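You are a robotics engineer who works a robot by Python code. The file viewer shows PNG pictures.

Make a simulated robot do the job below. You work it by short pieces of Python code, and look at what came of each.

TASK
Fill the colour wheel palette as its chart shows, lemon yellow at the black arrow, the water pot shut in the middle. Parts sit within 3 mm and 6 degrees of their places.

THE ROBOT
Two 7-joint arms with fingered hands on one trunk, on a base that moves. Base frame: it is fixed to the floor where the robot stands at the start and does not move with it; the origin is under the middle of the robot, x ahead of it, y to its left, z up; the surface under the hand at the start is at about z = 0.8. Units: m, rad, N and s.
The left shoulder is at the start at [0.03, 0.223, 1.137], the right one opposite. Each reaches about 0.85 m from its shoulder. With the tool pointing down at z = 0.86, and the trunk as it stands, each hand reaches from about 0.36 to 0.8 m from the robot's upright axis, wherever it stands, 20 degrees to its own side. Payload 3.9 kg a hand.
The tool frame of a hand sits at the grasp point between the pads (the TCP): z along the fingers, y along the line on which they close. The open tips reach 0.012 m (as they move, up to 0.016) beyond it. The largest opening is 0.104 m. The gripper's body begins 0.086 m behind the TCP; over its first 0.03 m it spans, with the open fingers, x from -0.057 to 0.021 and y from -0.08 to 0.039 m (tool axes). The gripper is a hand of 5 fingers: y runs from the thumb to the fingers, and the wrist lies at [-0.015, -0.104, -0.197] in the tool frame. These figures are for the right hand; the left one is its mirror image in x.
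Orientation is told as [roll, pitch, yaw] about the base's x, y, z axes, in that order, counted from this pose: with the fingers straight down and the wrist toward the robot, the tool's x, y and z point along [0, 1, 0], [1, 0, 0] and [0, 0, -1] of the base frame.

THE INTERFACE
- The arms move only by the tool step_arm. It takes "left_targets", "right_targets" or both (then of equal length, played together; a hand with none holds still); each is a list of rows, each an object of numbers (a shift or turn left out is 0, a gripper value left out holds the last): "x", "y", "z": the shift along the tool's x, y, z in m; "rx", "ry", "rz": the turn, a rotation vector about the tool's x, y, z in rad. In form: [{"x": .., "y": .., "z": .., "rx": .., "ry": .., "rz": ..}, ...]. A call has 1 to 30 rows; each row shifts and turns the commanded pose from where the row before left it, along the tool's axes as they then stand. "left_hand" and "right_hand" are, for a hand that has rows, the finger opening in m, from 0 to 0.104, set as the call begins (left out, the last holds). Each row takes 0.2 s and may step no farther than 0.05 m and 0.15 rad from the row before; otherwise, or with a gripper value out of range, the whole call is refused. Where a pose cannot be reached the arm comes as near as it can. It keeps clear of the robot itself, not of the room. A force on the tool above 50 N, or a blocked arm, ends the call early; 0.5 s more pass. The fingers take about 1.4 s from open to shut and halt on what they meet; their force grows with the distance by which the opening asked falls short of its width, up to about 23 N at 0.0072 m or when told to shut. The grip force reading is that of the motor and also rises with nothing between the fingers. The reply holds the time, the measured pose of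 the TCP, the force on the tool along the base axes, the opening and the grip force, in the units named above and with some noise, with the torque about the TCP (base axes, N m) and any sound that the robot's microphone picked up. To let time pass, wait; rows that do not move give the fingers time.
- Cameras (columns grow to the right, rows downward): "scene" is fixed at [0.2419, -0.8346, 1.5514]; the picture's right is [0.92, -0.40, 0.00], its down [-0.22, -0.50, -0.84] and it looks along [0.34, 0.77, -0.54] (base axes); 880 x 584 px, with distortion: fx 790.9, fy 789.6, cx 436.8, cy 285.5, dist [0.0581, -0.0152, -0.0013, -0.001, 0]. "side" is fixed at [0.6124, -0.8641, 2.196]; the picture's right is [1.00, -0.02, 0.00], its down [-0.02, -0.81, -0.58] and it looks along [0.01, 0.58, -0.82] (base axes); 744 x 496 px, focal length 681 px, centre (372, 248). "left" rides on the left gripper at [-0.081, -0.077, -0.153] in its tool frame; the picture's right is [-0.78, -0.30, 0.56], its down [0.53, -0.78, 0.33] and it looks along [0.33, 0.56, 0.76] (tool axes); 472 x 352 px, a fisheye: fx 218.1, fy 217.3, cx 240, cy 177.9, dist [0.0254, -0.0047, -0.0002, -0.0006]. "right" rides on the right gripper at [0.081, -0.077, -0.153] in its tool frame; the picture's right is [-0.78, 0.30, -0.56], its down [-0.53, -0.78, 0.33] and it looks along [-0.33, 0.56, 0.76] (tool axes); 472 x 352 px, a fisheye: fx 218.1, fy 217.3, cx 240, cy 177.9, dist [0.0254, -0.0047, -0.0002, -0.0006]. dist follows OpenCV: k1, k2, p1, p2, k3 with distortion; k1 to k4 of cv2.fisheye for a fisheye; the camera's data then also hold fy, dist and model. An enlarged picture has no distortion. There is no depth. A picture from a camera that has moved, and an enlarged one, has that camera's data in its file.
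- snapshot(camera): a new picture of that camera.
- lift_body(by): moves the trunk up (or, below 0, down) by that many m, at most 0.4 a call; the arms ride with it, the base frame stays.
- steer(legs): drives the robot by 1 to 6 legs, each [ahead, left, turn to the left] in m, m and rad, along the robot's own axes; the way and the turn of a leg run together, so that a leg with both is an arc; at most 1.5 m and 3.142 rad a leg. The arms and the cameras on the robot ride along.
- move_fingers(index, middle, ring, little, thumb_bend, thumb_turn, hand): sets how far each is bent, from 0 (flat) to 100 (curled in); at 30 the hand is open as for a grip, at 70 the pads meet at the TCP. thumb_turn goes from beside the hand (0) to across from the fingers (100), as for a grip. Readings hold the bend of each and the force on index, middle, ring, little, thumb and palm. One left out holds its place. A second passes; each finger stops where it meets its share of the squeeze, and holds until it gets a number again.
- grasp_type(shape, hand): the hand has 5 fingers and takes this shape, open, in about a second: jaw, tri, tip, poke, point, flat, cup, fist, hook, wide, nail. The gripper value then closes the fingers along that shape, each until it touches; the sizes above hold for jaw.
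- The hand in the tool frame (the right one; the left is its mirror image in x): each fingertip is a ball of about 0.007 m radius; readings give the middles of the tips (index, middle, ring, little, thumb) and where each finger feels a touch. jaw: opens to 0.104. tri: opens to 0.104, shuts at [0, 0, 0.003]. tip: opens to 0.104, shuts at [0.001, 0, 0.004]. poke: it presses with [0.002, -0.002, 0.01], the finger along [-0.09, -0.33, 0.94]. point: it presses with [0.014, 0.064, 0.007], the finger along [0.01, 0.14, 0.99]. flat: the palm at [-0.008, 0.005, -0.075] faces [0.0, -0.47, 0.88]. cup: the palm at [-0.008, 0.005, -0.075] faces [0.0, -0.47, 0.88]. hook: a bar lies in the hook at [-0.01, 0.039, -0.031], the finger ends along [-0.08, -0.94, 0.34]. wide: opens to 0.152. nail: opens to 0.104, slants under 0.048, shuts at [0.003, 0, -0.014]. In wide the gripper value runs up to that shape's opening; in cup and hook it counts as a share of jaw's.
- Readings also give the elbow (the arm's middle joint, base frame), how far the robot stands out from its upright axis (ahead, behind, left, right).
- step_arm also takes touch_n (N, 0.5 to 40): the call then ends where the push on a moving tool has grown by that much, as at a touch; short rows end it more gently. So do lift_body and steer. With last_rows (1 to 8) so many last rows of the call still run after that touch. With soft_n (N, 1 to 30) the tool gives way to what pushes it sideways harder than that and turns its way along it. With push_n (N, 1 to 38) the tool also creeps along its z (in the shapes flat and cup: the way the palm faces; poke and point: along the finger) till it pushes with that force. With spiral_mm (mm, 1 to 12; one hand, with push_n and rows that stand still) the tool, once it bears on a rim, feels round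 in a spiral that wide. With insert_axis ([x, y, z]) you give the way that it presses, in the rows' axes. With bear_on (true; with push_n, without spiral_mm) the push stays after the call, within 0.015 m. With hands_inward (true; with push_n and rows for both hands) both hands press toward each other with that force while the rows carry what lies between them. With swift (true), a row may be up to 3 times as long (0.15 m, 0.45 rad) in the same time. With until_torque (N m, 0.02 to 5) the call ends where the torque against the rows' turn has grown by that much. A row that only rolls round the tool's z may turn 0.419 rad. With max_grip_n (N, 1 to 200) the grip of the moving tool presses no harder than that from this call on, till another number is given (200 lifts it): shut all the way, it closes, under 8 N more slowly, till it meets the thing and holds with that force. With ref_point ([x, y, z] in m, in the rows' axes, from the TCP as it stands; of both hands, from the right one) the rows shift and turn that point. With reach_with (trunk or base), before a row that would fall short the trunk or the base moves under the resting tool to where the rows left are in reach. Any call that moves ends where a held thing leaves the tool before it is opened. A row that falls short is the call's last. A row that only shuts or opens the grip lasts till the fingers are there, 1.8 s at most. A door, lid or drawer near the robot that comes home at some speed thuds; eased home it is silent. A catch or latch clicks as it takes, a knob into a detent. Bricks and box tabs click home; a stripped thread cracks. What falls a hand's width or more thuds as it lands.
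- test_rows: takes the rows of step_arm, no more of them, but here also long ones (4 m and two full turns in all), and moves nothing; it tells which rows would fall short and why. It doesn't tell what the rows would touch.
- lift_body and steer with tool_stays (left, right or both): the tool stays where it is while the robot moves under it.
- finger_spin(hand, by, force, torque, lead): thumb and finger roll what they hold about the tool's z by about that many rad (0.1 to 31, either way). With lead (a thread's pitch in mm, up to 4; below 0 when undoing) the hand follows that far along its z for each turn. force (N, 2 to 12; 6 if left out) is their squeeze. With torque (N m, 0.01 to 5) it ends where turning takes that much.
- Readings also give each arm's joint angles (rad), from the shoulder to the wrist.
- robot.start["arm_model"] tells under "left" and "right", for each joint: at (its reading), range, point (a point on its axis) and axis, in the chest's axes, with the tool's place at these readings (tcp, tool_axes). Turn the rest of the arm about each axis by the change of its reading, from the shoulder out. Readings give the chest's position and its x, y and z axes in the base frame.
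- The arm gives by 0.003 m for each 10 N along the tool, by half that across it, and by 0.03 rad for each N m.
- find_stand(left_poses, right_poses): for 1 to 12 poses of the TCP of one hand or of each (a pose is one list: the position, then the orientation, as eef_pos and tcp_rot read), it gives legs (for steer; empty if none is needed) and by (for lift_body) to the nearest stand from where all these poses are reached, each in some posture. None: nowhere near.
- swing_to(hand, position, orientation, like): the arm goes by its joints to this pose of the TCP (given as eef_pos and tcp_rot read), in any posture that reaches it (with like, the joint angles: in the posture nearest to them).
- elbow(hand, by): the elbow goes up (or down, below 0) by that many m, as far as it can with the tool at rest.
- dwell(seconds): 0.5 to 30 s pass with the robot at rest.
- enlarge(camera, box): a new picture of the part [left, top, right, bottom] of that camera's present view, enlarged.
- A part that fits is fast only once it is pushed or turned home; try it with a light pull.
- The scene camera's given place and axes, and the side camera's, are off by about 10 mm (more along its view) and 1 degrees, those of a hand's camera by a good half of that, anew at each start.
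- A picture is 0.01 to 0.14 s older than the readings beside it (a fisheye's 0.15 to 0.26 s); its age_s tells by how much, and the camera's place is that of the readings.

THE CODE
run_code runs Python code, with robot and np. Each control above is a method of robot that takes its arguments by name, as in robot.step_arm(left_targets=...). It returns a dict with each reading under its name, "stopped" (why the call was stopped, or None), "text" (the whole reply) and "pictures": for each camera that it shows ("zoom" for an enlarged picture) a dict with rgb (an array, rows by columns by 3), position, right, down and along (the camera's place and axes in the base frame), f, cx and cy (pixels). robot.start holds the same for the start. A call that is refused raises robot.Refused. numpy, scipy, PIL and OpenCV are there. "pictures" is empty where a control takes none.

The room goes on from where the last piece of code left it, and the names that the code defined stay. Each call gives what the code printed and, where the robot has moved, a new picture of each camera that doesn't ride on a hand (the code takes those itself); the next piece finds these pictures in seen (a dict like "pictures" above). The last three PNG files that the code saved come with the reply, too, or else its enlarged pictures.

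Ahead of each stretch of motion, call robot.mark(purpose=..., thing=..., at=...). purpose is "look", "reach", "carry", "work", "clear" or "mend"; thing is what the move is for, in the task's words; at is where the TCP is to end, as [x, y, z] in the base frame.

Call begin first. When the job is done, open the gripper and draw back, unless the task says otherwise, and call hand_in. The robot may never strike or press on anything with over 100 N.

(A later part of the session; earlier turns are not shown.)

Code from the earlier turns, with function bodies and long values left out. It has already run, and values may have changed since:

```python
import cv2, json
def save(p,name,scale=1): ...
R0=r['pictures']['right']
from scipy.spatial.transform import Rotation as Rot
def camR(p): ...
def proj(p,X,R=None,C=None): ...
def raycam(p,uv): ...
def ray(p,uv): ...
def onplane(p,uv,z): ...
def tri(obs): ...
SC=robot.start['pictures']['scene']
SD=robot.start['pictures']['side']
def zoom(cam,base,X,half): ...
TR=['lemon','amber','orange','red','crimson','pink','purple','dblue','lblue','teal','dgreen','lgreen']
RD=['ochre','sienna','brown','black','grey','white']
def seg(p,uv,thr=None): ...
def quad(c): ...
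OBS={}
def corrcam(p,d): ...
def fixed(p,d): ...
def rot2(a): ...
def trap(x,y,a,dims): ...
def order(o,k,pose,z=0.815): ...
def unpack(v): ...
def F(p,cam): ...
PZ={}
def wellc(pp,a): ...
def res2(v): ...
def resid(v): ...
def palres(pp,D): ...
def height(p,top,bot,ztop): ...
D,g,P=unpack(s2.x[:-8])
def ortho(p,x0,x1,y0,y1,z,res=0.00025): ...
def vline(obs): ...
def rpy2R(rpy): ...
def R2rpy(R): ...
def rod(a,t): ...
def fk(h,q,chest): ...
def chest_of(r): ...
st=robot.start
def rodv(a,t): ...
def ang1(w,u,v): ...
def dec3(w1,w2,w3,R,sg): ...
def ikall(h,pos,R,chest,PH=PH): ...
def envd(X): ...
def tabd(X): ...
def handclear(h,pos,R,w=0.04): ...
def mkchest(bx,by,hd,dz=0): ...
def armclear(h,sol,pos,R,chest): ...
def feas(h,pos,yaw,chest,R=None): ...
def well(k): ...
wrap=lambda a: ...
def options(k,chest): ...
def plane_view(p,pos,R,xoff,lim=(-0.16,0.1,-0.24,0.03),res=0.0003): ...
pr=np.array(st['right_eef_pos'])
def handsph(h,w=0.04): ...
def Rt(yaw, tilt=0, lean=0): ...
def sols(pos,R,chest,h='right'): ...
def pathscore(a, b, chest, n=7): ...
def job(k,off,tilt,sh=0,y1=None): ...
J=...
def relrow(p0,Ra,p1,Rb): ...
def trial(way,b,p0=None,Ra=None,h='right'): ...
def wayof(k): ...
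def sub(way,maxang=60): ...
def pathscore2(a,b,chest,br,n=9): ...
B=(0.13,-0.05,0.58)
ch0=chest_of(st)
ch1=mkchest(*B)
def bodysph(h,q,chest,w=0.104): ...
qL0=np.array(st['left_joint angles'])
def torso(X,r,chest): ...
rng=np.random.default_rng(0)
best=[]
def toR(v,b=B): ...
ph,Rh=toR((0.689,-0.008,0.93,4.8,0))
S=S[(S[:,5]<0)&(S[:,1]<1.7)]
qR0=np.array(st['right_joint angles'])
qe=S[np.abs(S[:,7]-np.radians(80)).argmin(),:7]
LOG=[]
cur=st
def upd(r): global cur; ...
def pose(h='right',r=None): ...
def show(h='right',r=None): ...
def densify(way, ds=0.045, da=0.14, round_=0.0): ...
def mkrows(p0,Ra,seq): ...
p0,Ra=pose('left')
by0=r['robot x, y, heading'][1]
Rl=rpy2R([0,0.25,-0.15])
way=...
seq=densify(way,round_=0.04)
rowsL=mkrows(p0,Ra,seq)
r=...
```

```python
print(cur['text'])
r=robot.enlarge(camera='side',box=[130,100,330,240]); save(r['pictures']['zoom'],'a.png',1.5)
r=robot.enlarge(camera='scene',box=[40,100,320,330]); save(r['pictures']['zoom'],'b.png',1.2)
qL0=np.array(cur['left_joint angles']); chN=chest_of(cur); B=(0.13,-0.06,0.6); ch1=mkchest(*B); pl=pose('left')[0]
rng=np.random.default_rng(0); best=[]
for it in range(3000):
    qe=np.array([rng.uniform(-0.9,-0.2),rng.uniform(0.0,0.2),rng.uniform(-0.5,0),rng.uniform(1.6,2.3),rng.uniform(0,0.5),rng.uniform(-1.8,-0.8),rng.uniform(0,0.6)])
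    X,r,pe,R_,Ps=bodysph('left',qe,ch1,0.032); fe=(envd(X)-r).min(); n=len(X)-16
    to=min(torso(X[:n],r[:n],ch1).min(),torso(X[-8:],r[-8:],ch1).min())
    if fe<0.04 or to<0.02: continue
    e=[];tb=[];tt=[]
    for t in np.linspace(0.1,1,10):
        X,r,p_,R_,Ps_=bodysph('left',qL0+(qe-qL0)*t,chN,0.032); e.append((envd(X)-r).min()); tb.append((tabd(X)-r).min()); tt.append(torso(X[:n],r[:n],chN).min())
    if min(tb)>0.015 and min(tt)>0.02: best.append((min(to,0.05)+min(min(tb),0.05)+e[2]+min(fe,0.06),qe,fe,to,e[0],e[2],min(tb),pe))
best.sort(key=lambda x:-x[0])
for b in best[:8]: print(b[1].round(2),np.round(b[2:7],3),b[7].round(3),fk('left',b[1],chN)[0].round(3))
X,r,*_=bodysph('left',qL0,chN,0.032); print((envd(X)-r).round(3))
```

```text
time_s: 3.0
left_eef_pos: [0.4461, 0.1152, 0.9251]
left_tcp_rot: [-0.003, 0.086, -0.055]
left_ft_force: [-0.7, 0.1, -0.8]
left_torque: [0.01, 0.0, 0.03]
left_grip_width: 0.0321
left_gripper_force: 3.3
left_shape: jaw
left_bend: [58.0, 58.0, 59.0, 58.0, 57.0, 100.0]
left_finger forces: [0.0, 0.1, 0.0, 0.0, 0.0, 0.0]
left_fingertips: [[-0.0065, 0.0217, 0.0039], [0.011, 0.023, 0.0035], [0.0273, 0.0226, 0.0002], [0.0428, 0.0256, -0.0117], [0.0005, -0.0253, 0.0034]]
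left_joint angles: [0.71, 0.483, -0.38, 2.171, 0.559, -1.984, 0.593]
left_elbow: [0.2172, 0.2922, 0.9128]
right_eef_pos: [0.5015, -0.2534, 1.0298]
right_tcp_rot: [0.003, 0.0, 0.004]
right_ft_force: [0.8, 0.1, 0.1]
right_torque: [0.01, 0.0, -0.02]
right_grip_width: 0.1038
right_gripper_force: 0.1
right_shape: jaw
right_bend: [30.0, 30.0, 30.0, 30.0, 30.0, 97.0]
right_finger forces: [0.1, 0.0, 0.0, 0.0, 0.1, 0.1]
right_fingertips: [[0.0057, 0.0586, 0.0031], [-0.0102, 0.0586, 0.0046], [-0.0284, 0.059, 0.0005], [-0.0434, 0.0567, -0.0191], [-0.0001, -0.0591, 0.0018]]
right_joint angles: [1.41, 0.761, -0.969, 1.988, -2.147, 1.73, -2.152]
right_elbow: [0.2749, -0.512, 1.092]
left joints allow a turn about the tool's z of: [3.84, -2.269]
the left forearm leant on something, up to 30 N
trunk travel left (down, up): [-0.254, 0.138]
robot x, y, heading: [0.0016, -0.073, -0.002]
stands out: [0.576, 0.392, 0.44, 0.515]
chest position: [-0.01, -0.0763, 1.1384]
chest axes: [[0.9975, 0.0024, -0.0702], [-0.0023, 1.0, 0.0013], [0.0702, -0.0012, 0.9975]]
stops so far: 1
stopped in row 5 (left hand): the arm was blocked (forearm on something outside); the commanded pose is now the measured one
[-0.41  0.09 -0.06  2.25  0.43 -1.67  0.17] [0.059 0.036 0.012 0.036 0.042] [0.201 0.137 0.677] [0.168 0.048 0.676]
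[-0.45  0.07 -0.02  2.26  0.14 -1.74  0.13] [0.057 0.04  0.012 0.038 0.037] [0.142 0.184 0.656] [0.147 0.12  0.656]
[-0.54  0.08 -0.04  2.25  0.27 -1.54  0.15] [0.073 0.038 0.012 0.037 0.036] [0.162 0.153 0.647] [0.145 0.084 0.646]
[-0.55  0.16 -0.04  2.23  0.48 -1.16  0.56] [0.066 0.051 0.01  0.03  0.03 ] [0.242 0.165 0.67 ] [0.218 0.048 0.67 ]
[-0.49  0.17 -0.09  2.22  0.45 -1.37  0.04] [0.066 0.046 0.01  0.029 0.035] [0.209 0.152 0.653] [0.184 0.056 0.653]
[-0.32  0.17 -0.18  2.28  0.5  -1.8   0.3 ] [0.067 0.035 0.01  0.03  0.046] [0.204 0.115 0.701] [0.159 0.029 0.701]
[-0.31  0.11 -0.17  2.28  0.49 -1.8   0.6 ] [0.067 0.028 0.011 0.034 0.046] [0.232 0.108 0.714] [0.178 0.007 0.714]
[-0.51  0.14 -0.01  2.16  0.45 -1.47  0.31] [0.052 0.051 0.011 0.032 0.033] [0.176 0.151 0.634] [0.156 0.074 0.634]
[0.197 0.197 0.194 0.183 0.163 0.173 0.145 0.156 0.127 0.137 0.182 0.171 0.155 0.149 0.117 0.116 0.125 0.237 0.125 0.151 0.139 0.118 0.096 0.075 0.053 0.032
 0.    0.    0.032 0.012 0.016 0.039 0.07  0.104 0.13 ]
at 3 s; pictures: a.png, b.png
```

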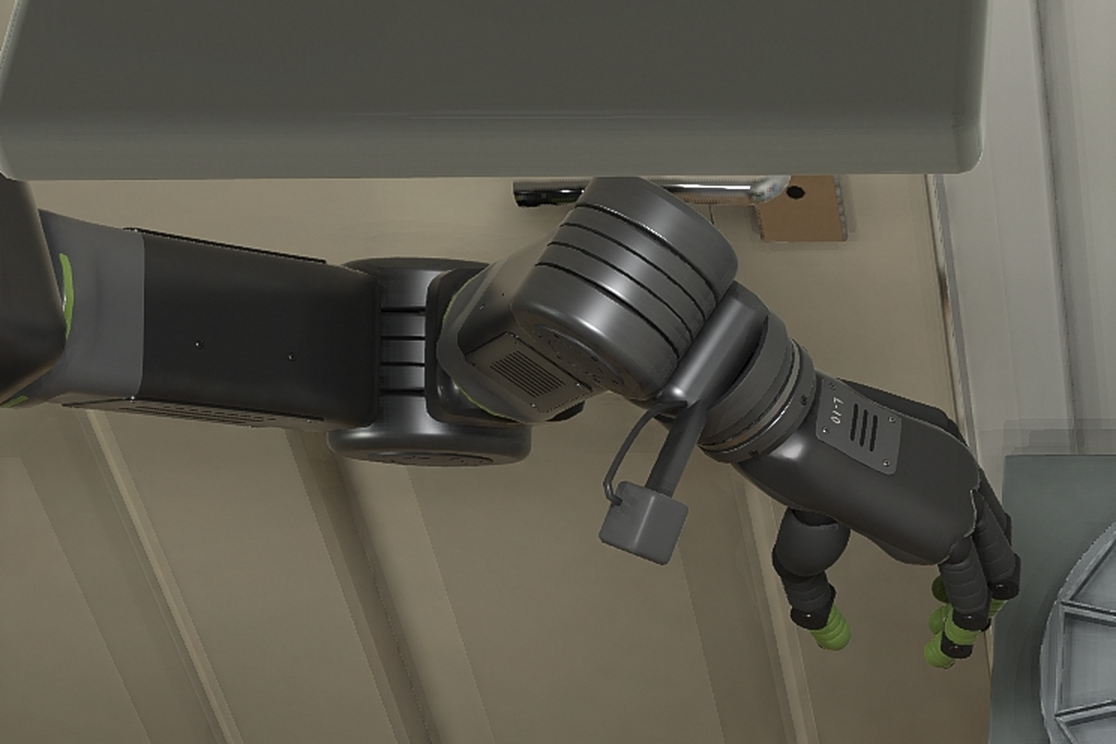

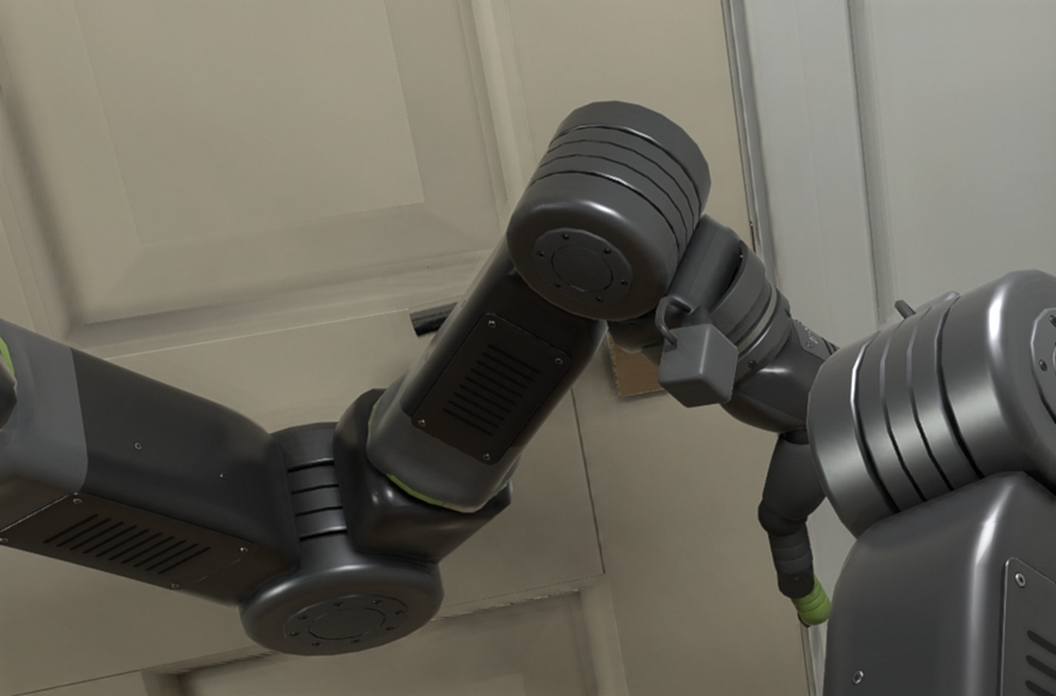

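```python
qe=np.array([-0.41,0.1,-0.08,2.24,0.43,-1.62,0.2]); pe,Re,Ps,_=fk('left',qe,chN)
for t in np.linspace(0,1,7):
    X,r,p_,R_,Ps_=bodysph('left',qL0+(qe-qL0)*t,chN,0.032); print(p_.round(3),Ps_[3].round(3),'env %.3f tab %.3f'%((envd(X)-r).min(),(tabd(X)-r).min()))
robot.mark(purpose='mend',thing='left arm, off the door and down to its rest',at=pe.round(3).tolist())
r=upd(robot.swing_to(hand='left',position=pe.tolist(),orientation=R2rpy(Re).tolist(),like=qe.tolist())); print(r['text'])
```

```text
[0.444 0.116 0.926] [0.218 0.294 0.912] env 0.000 tab 0.081
[0.415 0.096 0.87 ] [0.177 0.275 0.874] env 0.020 tab 0.041
[0.379 0.079 0.818] [0.128 0.257 0.844] env 0.039 tab 0.045
[0.337 0.065 0.773] [0.072 0.238 0.824] env 0.060 tab 0.070
[0.288 0.054 0.733] [0.013 0.218 0.816] env 0.081 tab 0.114
[0.234 0.047 0.7  ] [-0.047  0.198  0.821] env 0.102 tab 0.165
[0.175 0.043 0.674] [-0.105  0.178  0.838] env 0.123 tab 0.221
time_s: 5.9
left_eef_pos: [0.175, 0.0426, 0.673]
left_tcp_rot: [-0.452, 0.525, -0.224]
left_ft_force: [-0.5, 0.4, 0.0]
left_torque: [0.02, 0.0, 0.02]
left_grip_width: 0.0288
left_gripper_force: 0.0
left_shape: jaw
left_bend: [59.0, 58.0, 59.0, 58.0, 59.0, 100.0]
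left_finger forces: [0.0, 0.0, 0.0, 0.0, 0.0, 0.0]
left_fingertips: [[-0.0067, 0.0208, 0.0043], [0.0102, 0.0219, 0.0038], [0.0273, 0.0226, 0.0002], [0.0428, 0.0256, -0.0117], [0.0002, -0.0226, 0.0031]]
left_joint angles: [-0.419, 0.124, -0.096, 2.246, 0.435, -1.599, 0.22]
left_elbow: [-0.1075, 0.1896, 0.8375]
right_eef_pos: [0.4992, -0.2536, 1.0298]
right_tcp_rot: [0.003, -0.001, 0.003]
right_ft_force: [-0.1, -1.6, 0.4]
right_torque: [0.03, 0.0, 0.0]
right_grip_width: 0.1038
right_gripper_force: 0.2
right_shape: jaw
right_bend: [30.0, 30.0, 30.0, 30.0, 30.0, 97.0]
right_finger forces: [0.0, 0.0, 0.0, 0.1, 0.0, 0.0]
right_fingertips: [[0.0057, 0.0586, 0.0031], [-0.0102, 0.0586, 0.0046], [-0.0284, 0.059, 0.0005], [-0.0434, 0.0567, -0.0191], [-0.0001, -0.0591, 0.0018]]
right_joint angles: [1.412, 0.759, -0.969, 1.988, -2.147, 1.731, -2.15]
right_elbow: [0.2749, -0.512, 1.092]
the left forearm leant on something, up to 8 N
trunk travel left (down, up): [-0.254, 0.138]
robot x, y, heading: [0.0016, -0.073, -0.002]
stands out: [0.575, 0.393, 0.315, 0.513]
chest position: [-0.0098, -0.0749, 1.139]
chest axes: [[0.9976, 0.0019, -0.0693], [-0.0018, 1.0, 0.0005], [0.0693, -0.0004, 0.9976]]
stops so far: 1
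at 6 s; pictures: scene, side
```

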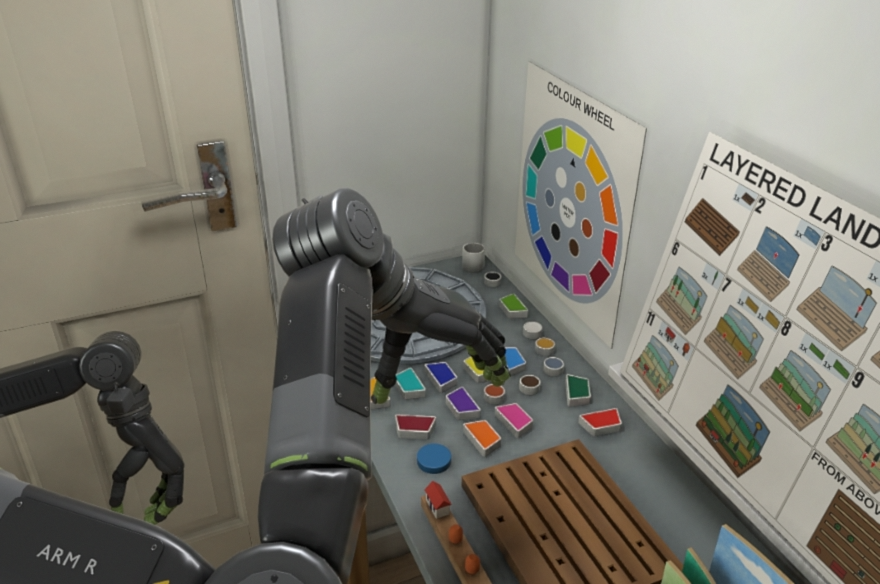

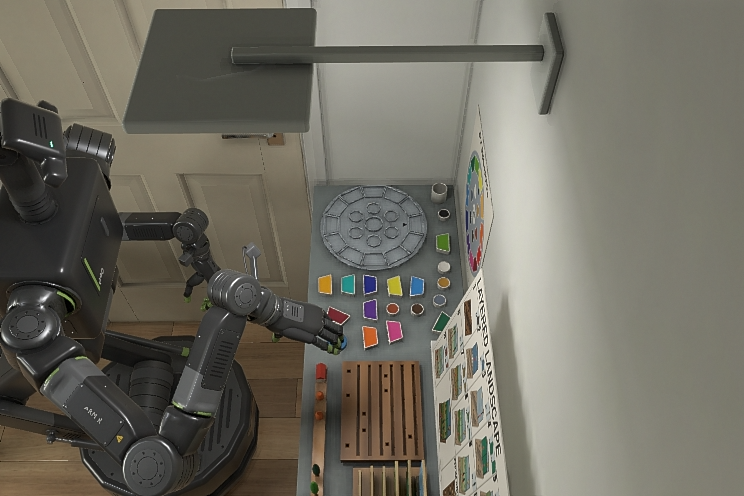

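```python
VIEWS=[]   # hand camera views
ZT={k:g[3] for k in TR+RD}
def grab(cam,base,k,pz,dcam,half=None,tol=0.004):
    # zoom on pan k (pose pz=(x,y,a,z)) and trace its paint
    fb=fixed(base,dcam); X=np.array([pz[0],pz[1],pz[3]]); uv=proj(fb,X)[0]; H,W=base['rgb'].shape[:2]
    if not(15<uv[0]<W-15 and 15<uv[1]<H-15): return None
    if cam in('left','right'):
        if raycam(base,uv)[0,2]<0.5: return None
        ring=X+np.array([[np.cos(a),np.sin(a),0] for a in np.arange(8)*np.pi/4])*(0.042 if k in TR else 0.026); U=proj(fb,ring)
        half=max(24,np.abs(U[:,0]-uv[0]).max(),np.abs(U[:,1]-uv[1]).max()*1.1)
    else: half={'scene':73,'side':62}[cam]
    try: z,_=zoom(cam,fb,X,half)
    except Exception as e: return None
    fz=fixed(z,dcam); c=seg(z,proj(fz,X)[0])
    if c is None: return None
    if k in TR:
        q,res=quad(c)
        if q is None or res>0.6: return None
        Q=onplane(fz,q,pz[3])[:,:2]; M=trap(pz[0],pz[1],pz[2],g[:3]); Qc=Q-Q.mean(0)+M.mean(0); idx=[np.argmin(np.linalg.norm(Qc-m,axis=1)) for m in M]
        if len(set(idx))<4 or np.abs(Qc[idx]-M).max()>tol*0.6 or np.abs(Q.mean(0)-M.mean(0)).max()>tol*3: return None
        return dict(p=z,qo=q[idx],c=c)
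    Q=onplane(fz,c,pz[3])[:,:2]; A=np.c_[2*Q,np.ones(len(Q))]; w=np.linalg.lstsq(A,(Q**2).sum(1),rcond=None)[0]; rr=np.linalg.norm(Q-w[:2],axis=1)
    if rr.std()>0.0004 or abs(rr.mean()-0.0135)>0.0016 or np.abs(w[:2]-pz[:2]).max()>tol*3: return None
    return dict(p=z,e=(proj(fz,[*w[:2],pz[3]])[0],),c=c)
ONTABLE=set(TR+RD)
def capture(keys=None):
    r=robot.snapshot(camera='right'); base=r['pictures']['right']; V=dict(base=base,obs={},read={k:v for k,v in cur.items() if k!='pictures'})
    for k in (keys or [k for k in TR+RD if k in ONTABLE and k!='white']):
        o=grab('right',base,k,np.r_[P[k],g[3]],D['right'])
        if o is not None: V['obs'][k]=o
    VIEWS.append(V); p_,R_=pose()
    print('view',len(VIEWS)-1,list(V['obs']),'mount',(R_.T@(base['position']-p_)).round(4),Rot.from_matrix(camR(base)@R_).as_rotvec().round(4)); return V
VIEWS.append(dict(base=R0,obs={k:o for (c,k),o in OBS.items() if c=='right'},read={k:v for k,v in st.items() if k!='pictures'}))
p_,R_=pose('right',st); print((R_.T@(R0['position']-p_)).round(4),Rot.from_matrix(camR(R0)@R_).as_rotvec().round(4))
o=grab('side',SD,'amber',np.r_[P['amber'],g[3]],D['side']); print(o is not None)
if o: OBS['side','amber']=o
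V=capture()
robot.mark(purpose='reach',thing='lemon yellow pan',at=[0.689,-0.008,0.812])
r=upd(robot.grasp_type(shape='tip',hand='right')); show(); print(r['right_fingertips'],r['right_bend'])
chN=chest_of(cur); ph,Rh=toR((0.665,0.01,0.985,15,0),B); ph=ph+[0,-0.075,0]
S=ikall('right',ph,Rh,chN); S=S[(S[:,5]<0)&(S[:,1]<1.7)]; qe=S[np.abs(S[:,7]-np.radians(85)).argmin()]; print(ph,qe); qe=qe[:7]
qR0=np.array(cur['right_joint angles']); pr=pose()[0]
for t in np.linspace(0,1,9):
    X,r,p_,R_,Ps=bodysph('right',qR0+(qe-qR0)*t,chN); u=(ph-pr); s_=np.clip((p_-pr)@u/(u@u),0,1)
    print('  ',p_.round(3),'elb',Ps[3].round(2),'env %.3f tab %.3f dev %.2f'%((envd(X)-r).min(),(tabd(X)-r).min(),np.linalg.norm(p_-pr-s_*u)))
```

```text
[ 0.0807 -0.0766 -0.1539] [ 0.6735 -0.6741 -2.5031]
True
view 1 ['lemon', 'amber', 'orange', 'red', 'crimson', 'pink', 'purple', 'dblue', 'lblue', 'teal', 'dgreen', 'lgreen', 'ochre', 'sienna', 'brown', 'black', 'grey'] mount [ 0.0815 -0.0761 -0.1533] [ 0.6777 -0.6663 -2.5057]
t 6.8 stop None pos [0.499, -0.2537, 1.0298] rpy [ 0.2 -0.1  0.2] F [0.3, 0.1, -1.0] w 0.0978 ff [0.0, 0.0, 0.0, 0.1, 0.0, 0.1] q [ 1.41  0.76 -0.97  1.99 -2.15  1.73 -2.15] elb [0.2749, -0.512, 1.092]
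[[-0.0004, 0.0576, 0.0021], [-0.0089, -0.0035, -0.0466], [-0.0247, -0.0067, -0.0495], [-0.0369, -0.0087, -0.0576], [-0.0001, -0.0591, 0.0018]] [31.0, 92.0, 92.0, 93.0, 33.0, 97.0]
[ 0.4811 -0.3193  0.985 ] [ 1.6374  0.9821 -1.4142  2.0871  1.0069 -1.6072  1.3932  1.4835  0.3999  0.227  -0.5585  1.1398]
   [ 0.498 -0.253  1.033] elb [ 0.27 -0.51  1.09] env 0.192 tab 0.134 dev 0.00
   [ 0.456 -0.136  1.057] elb [ 0.27 -0.52  1.1 ] env 0.237 tab 0.162 dev 0.13
   [ 0.416 -0.064  1.138] elb [ 0.26 -0.52  1.11] env 0.329 tab 0.211 dev 0.23
   [ 0.425 -0.055  1.234] elb [ 0.26 -0.53  1.11] env 0.303 tab 0.219 dev 0.29
   [ 0.487 -0.094  1.285] elb [ 0.25 -0.54  1.12] env 0.289 tab 0.222 dev 0.30
   [ 0.56  -0.156  1.26 ] elb [ 0.25 -0.54  1.12] env 0.234 tab 0.217 dev 0.26
   [ 0.594 -0.22   1.172] elb [ 0.24 -0.55  1.13] env 0.190 tab 0.222 dev 0.17
   [ 0.565 -0.273  1.065] elb [ 0.23 -0.55  1.14] env 0.153 tab 0.132 dev 0.08
   [ 0.481 -0.319  0.985] elb [ 0.23 -0.56  1.14] env 0.202 tab 0.045 dev 0.00
at 7 s; pictures: scene, side, 162_zoom.png, 163_zoom.png, 164_zoom.png
```

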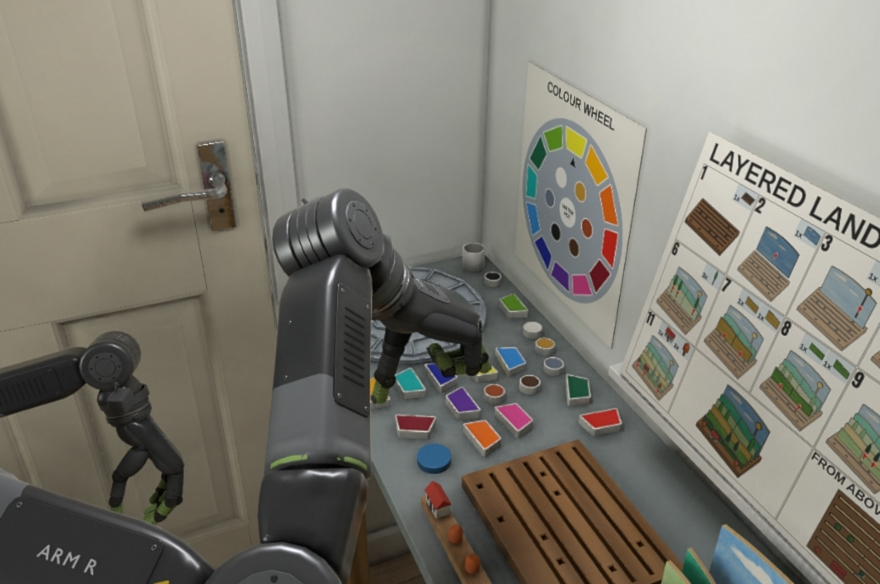

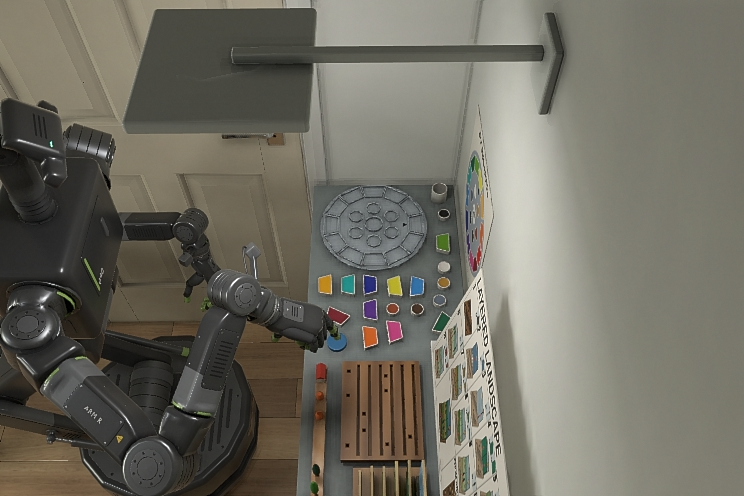

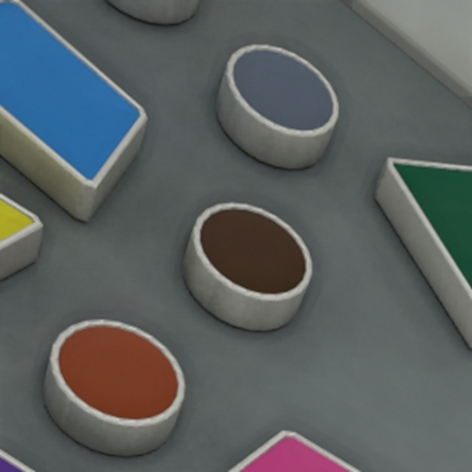

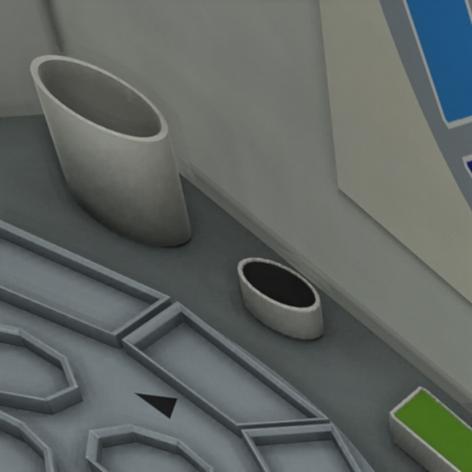

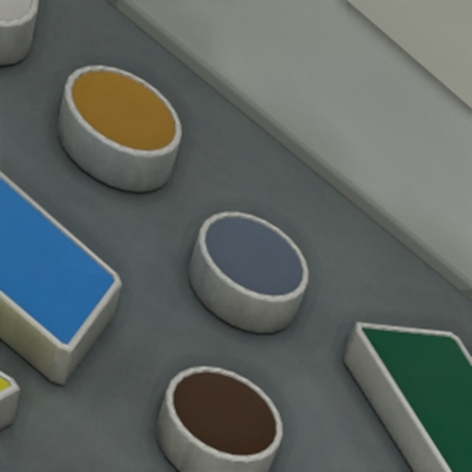

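```python
def blank(): save(np.zeros((8,8,3),np.uint8),'z.png')
try:
    r=upd(robot.swing_to(hand='right',position=ph.tolist(),orientation=R2rpy(Rh).tolist(),like=qe.tolist())); show(); print([l for l in r['text'].split('\n') if not l.startswith(('left_','right_'))])
except robot.Refused as e: print('refused',e)
```

```text
t 14.8 stop None pos [0.4802, -0.3193, 0.9849] rpy [  0.1  -0.1 -19.4] F [-0.2, 0.2, 0.2] w 0.0978 ff [0.0, 0.0, 0.0, 0.0, 0.0, 0.1] q [ 1.57  0.98 -1.33  2.1   0.99 -1.65  1.38] elb [0.231, -0.5566, 1.1276]
['time_s: 14.8', 'trunk travel left (down, up): [-0.254, 0.138]', 'robot x, y, heading: [0.0016, -0.073, -0.002]', 'stands out: [0.546, 0.392, 0.315, 0.554]', 'chest position: [-0.0103, -0.0753, 1.1394]', 'chest axes: [[0.9976, 0.0019, -0.0686], [-0.0018, 1.0, 0.0008], [0.0686, -0.0007, 0.9976]]', 'stops so far: 1']
at 15 s; pictures: scene, side
```

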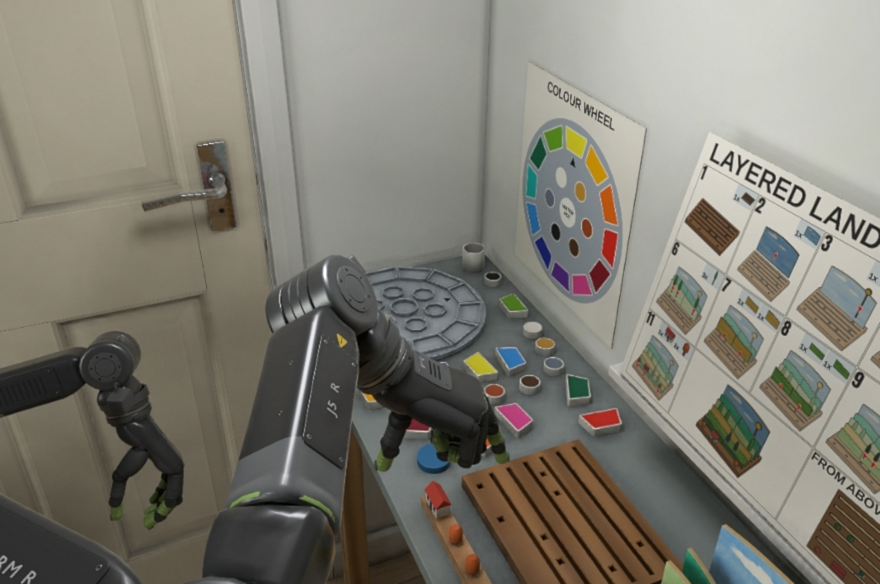

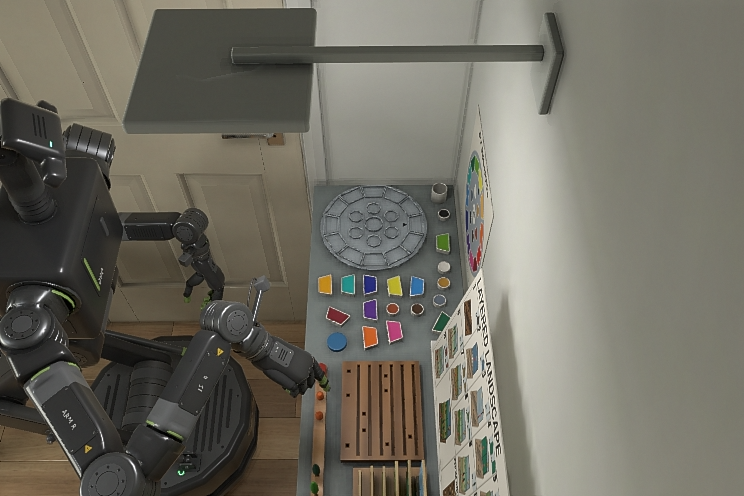

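```python
V=capture()
o=grab('side',SD,'crimson',np.r_[P['crimson'],g[3]],D['side']); print(o is not None)
if o: OBS['side','crimson']=o
def trial(way,b):
    Rz=Rot.from_euler('z',b[2]).as_matrix(); rows=[]; p0,Ra=pose()
    for v in way:
        p1=Rz.T@(np.array(v[:3])-[b[0],b[1],0])+[0,-0.075,0]; Rb=Rz.T@Rt(*v[3:]); rows.append(relrow(p0,Ra,p1,Rb)); p0,Ra=p1,Rb
    return robot.test_rows(right_targets=rows)
J['crim241']=((*P['crimson'][:2],.812,241.5,0),(*well('crimson')[:2],.824,58.8,0))
J['purple181']=((*P['purple'][:2],.812,181,0),(*well('purple')[:2],.824,-1.2,0))
for b in[(0.13,-0.06,0.6),(0.14,-0.03,0.5)]:
  print(b)
  for k in ['lemon','amber','orange','pink','teal','lgreen','lblueL','dblue','purple','purple181','crim241','redL','pot','black','dgrL','dgr2']:
    w=sub([(0.66,0.0,0.92,15,0)]+wayof(k)); r=trial(w,b); print('  ',k,len(w),r['text'].split('right fingertips')[0].replace('\n',' | ')[:260])
pr,Rr=pose(); tips=np.array(cur['right_fingertips'])[[0,4]]@Rr.T+pr
FT={}
FT['scene'],_=zoom('scene',SC,pr,80); FT['side'],_=zoom('side',SD,pr,62); FT['right'],_=zoom('right',V['base'],pr,95)
for cam,fn in zip(FT,'abc'):
    im=cv2.resize(FT[cam]['rgb'],None,fx=2,fy=2,interpolation=cv2.INTER_CUBIC); fz=F(FT[cam],cam)
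    for X in tips:
        u=proj(fz,X)[0]*2; rad=0.007*fz['f']/((X-fz['position'])@fz['along'])*2; cv2.circle(im,tuple(np.round(u).astype(int)),int(rad),(255,0,0),1); print(cam,u,rad)
    save(im,fn+'.png')
```

```text
view 2 ['lemon', 'orange', 'red', 'crimson', 'pink', 'purple', 'lblue', 'dgreen', 'ochre', 'sienna', 'brown', 'grey'] mount [ 0.0804 -0.0767 -0.1531] [ 0.6741 -0.6736 -2.5056]
True
(0.13, -0.06, 0.6)
   lemon 8 every row is in reach | 
   amber 8 every row is in reach | 
   orange 8 every row is in reach | 
   pink 8 every row is in reach | 
   teal 8 every row is in reach | 
   lgreen 8 every row is in reach | 
   lblueL 9 every row is in reach | 
   dblue 10 every row is in reach | 
   purple 10 every row is in reach | 
   purple181 12 every row is in reach | 
   crim241 13 every row is in reach | 
   redL 10 every row is in reach | 
   pot 8 every row is in reach | 
   black 9 every row is in reach | 
   dgrL 8 every row is in reach | 
   dgr2 9 every row is in reach | 
(0.14, -0.03, 0.5)
   lemon 8 every row is in reach | 
   amber 8 every row is in reach | 
   orange 8 every row is in reach | 
   pink 8 every row is in reach | 
   teal 8 every row is in reach | 
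   lgreen 8 every row is in reach | 
   lblueL 9 every row is in reach | 
   dblue 10 every row is in reach | 
   purple 10 every row is in reach | 
   purple181 12 every row is in reach | 
   crim241 13 every row is in reach | 
   redL 10 every row is in reach | 
   pot 8 every row is in reach | 
   black 9 every row is in reach | 
   dgrL 8 every row is in reach | 
   dgr2 9 every row is in reach | 
scene [1416.2807  613.678 ] 77.3673856956679
scene [117.3973 688.4964] 78.24568476881723
side [1068.0469  545.3066] 43.829957567302706
side [390.257  337.0746] 43.12488559233459
right [556.7462 236.345 ] 28.613898412683827
right [390.3813 745.9731] 40.25967862386305
at 19 s; pictures: scene, side, a.png, b.png, c.png
```

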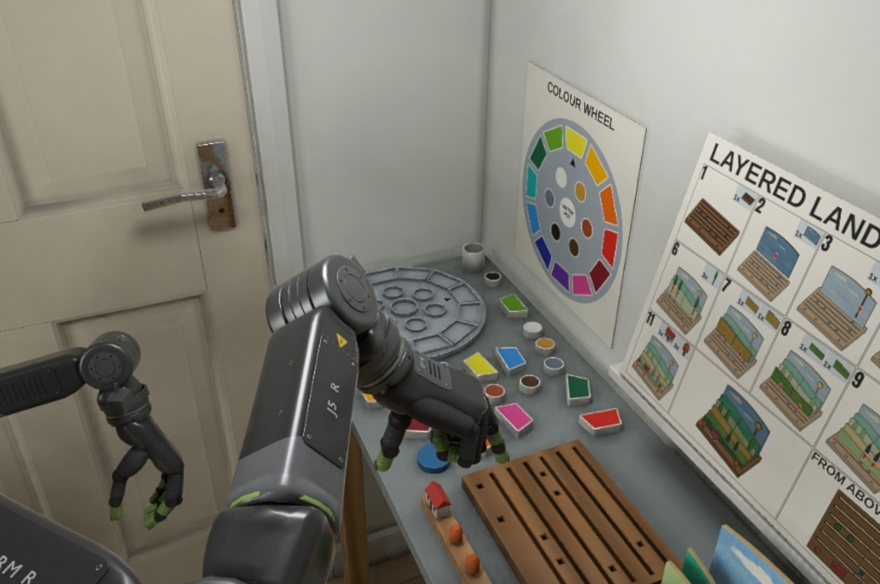

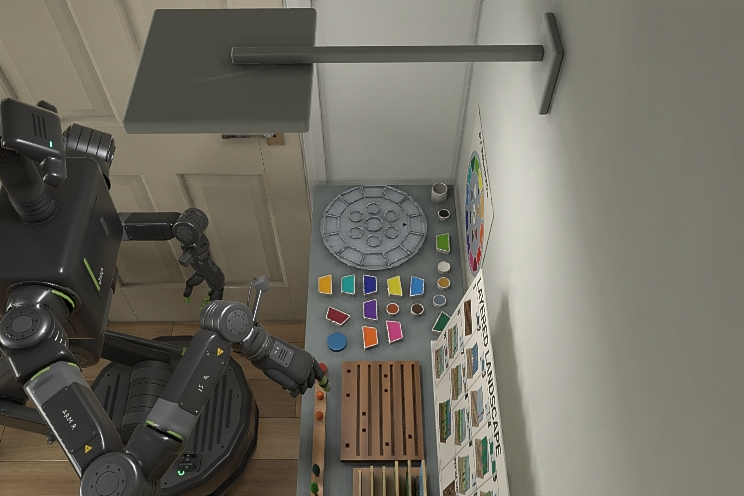

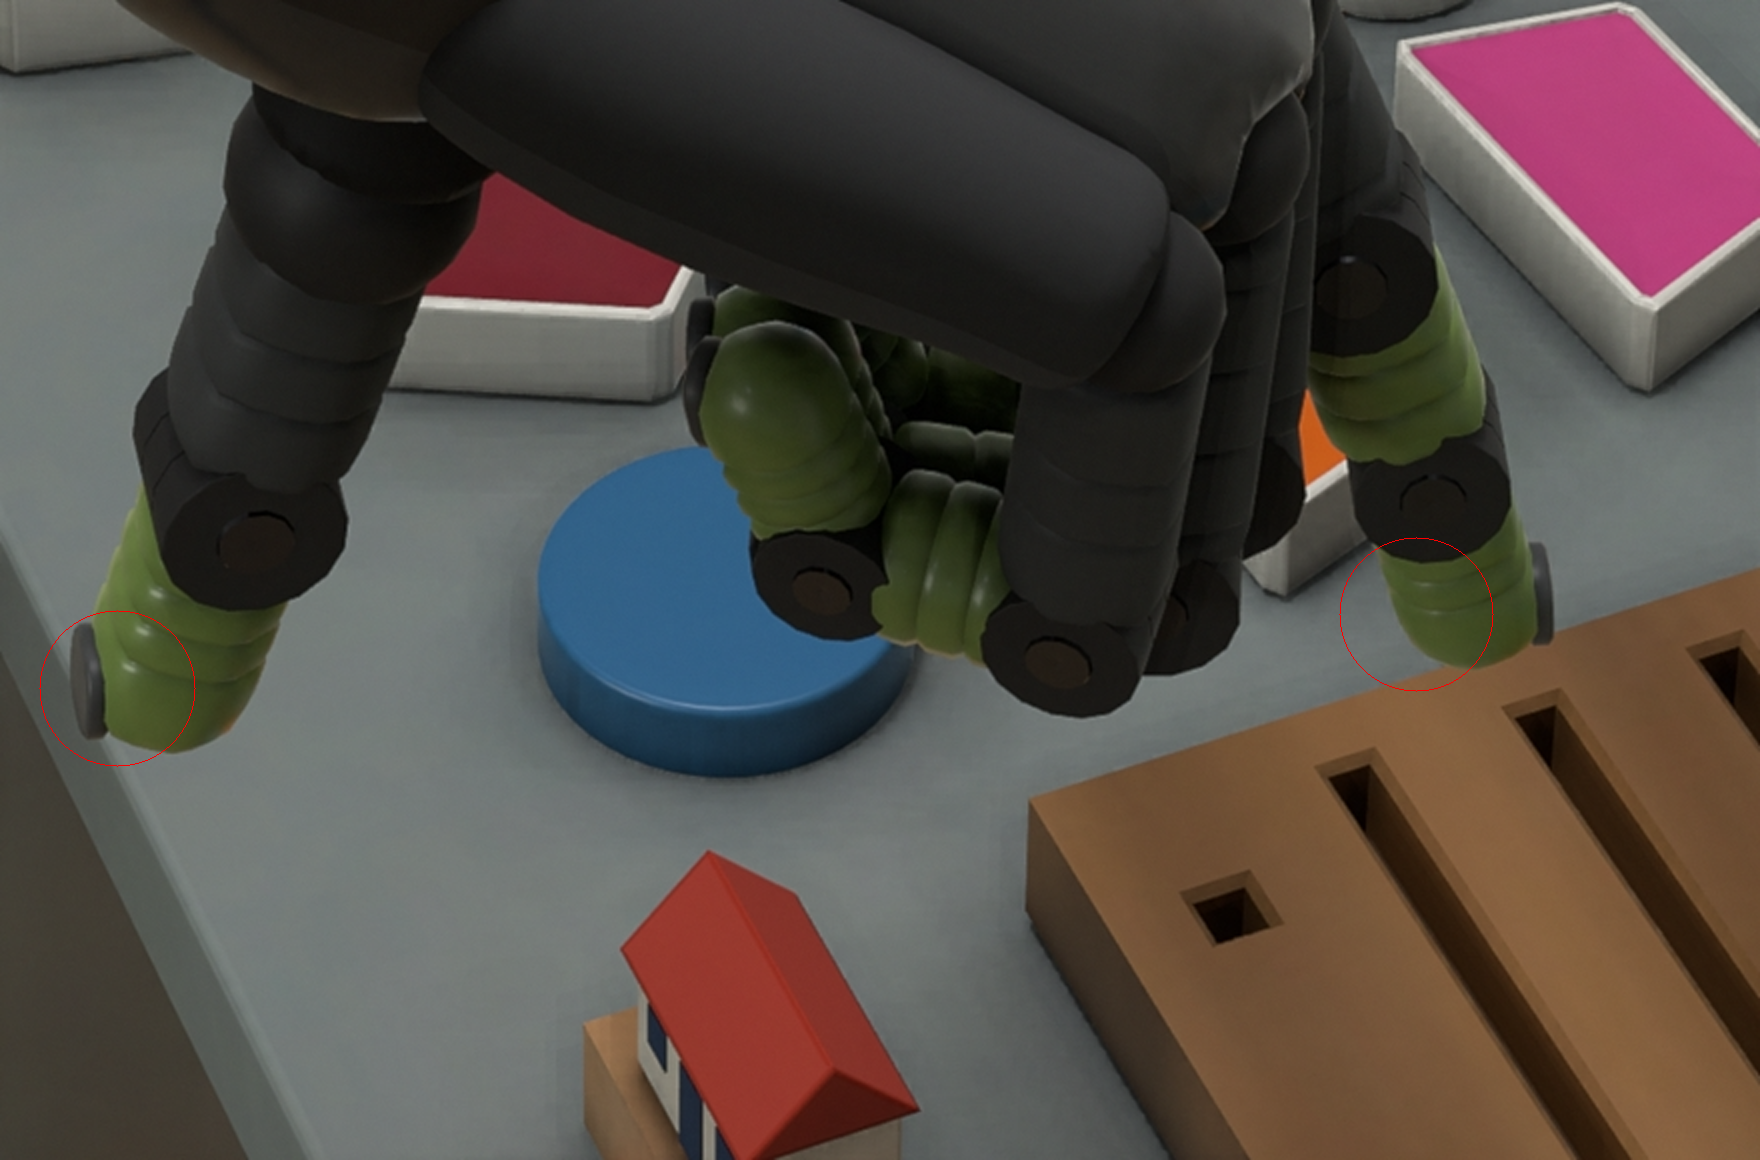

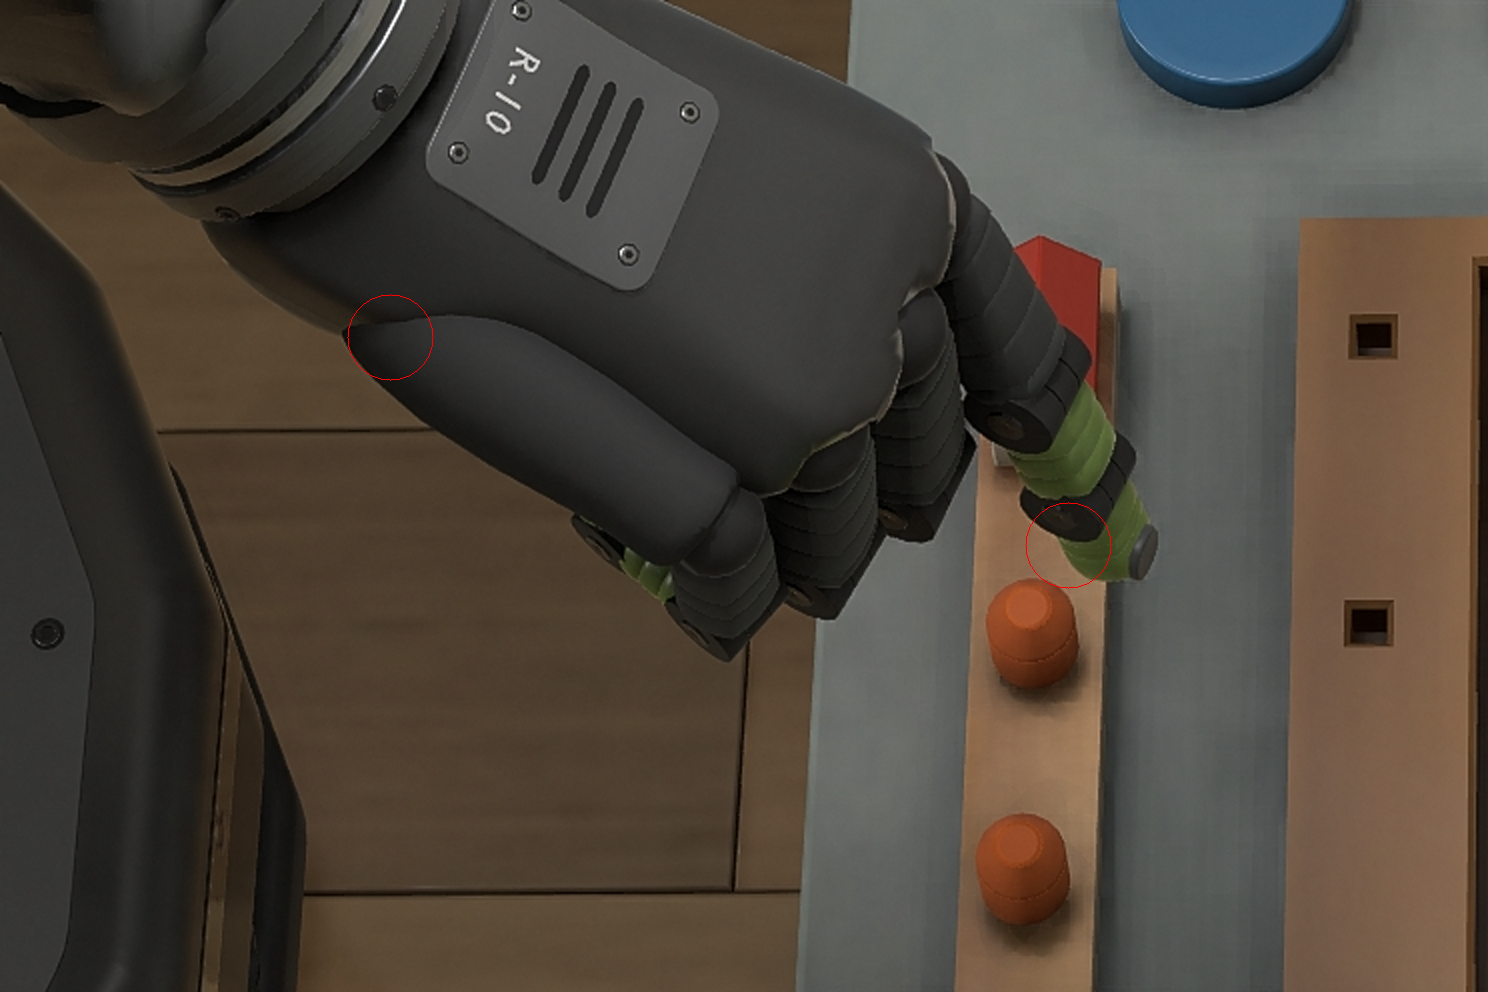

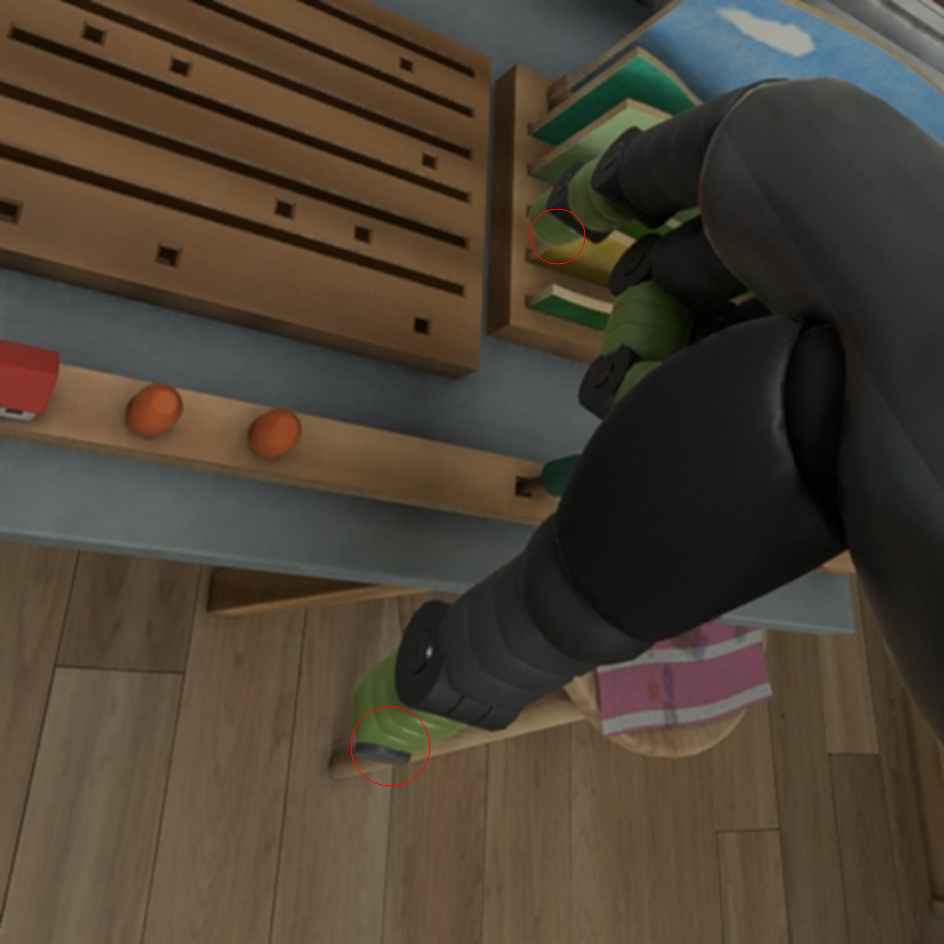

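```python
for V_ in VIEWS: print(V_['base']['position'],V_['base']['right'],V_['base']['along'])
print(FT['right']['position'],FT['right']['right'],FT['right']['along'])
print(Rot.from_matrix(camR(VIEWS[1]['base']).T@camR(VIEWS[0]['base'])).as_rotvec())
r=robot.snapshot(camera='right'); print(r.keys(), r['pictures']['right']['position'])
PZ['scene2'],_=zoom('scene',SC,[0.66,0.178,0.81],75); save(PZ['scene2'],'a.png',1.8)
LIDS,_=zoom('side',SD,[0.55,-0.13,0.81],62); save(LIDS,'b.png',1.5)
```

```text
[ 0.423  -0.0996  1.1838] [ 0.297  -0.7768  0.5553] [ 0.5547 -0.3329 -0.7625]
[ 0.4227 -0.1728  1.1833] [ 0.2991 -0.7749  0.5569] [ 0.555  -0.3334 -0.7621]
[ 0.4344 -0.2182  1.1381] [ 0.0202 -0.831   0.5561] [ 0.4156 -0.4989 -0.7605]
[ 0.4344 -0.2182  1.1381] [ 0.0202 -0.831   0.5561] [ 0.4156 -0.4989 -0.7605]
[-0.0023  0.0006  0.0023]
dict_keys(['stopped', 'text', 'taken', 'pictures']) [ 0.4344 -0.2182  1.1381]
at 23 s; pictures: a.png, b.png
```

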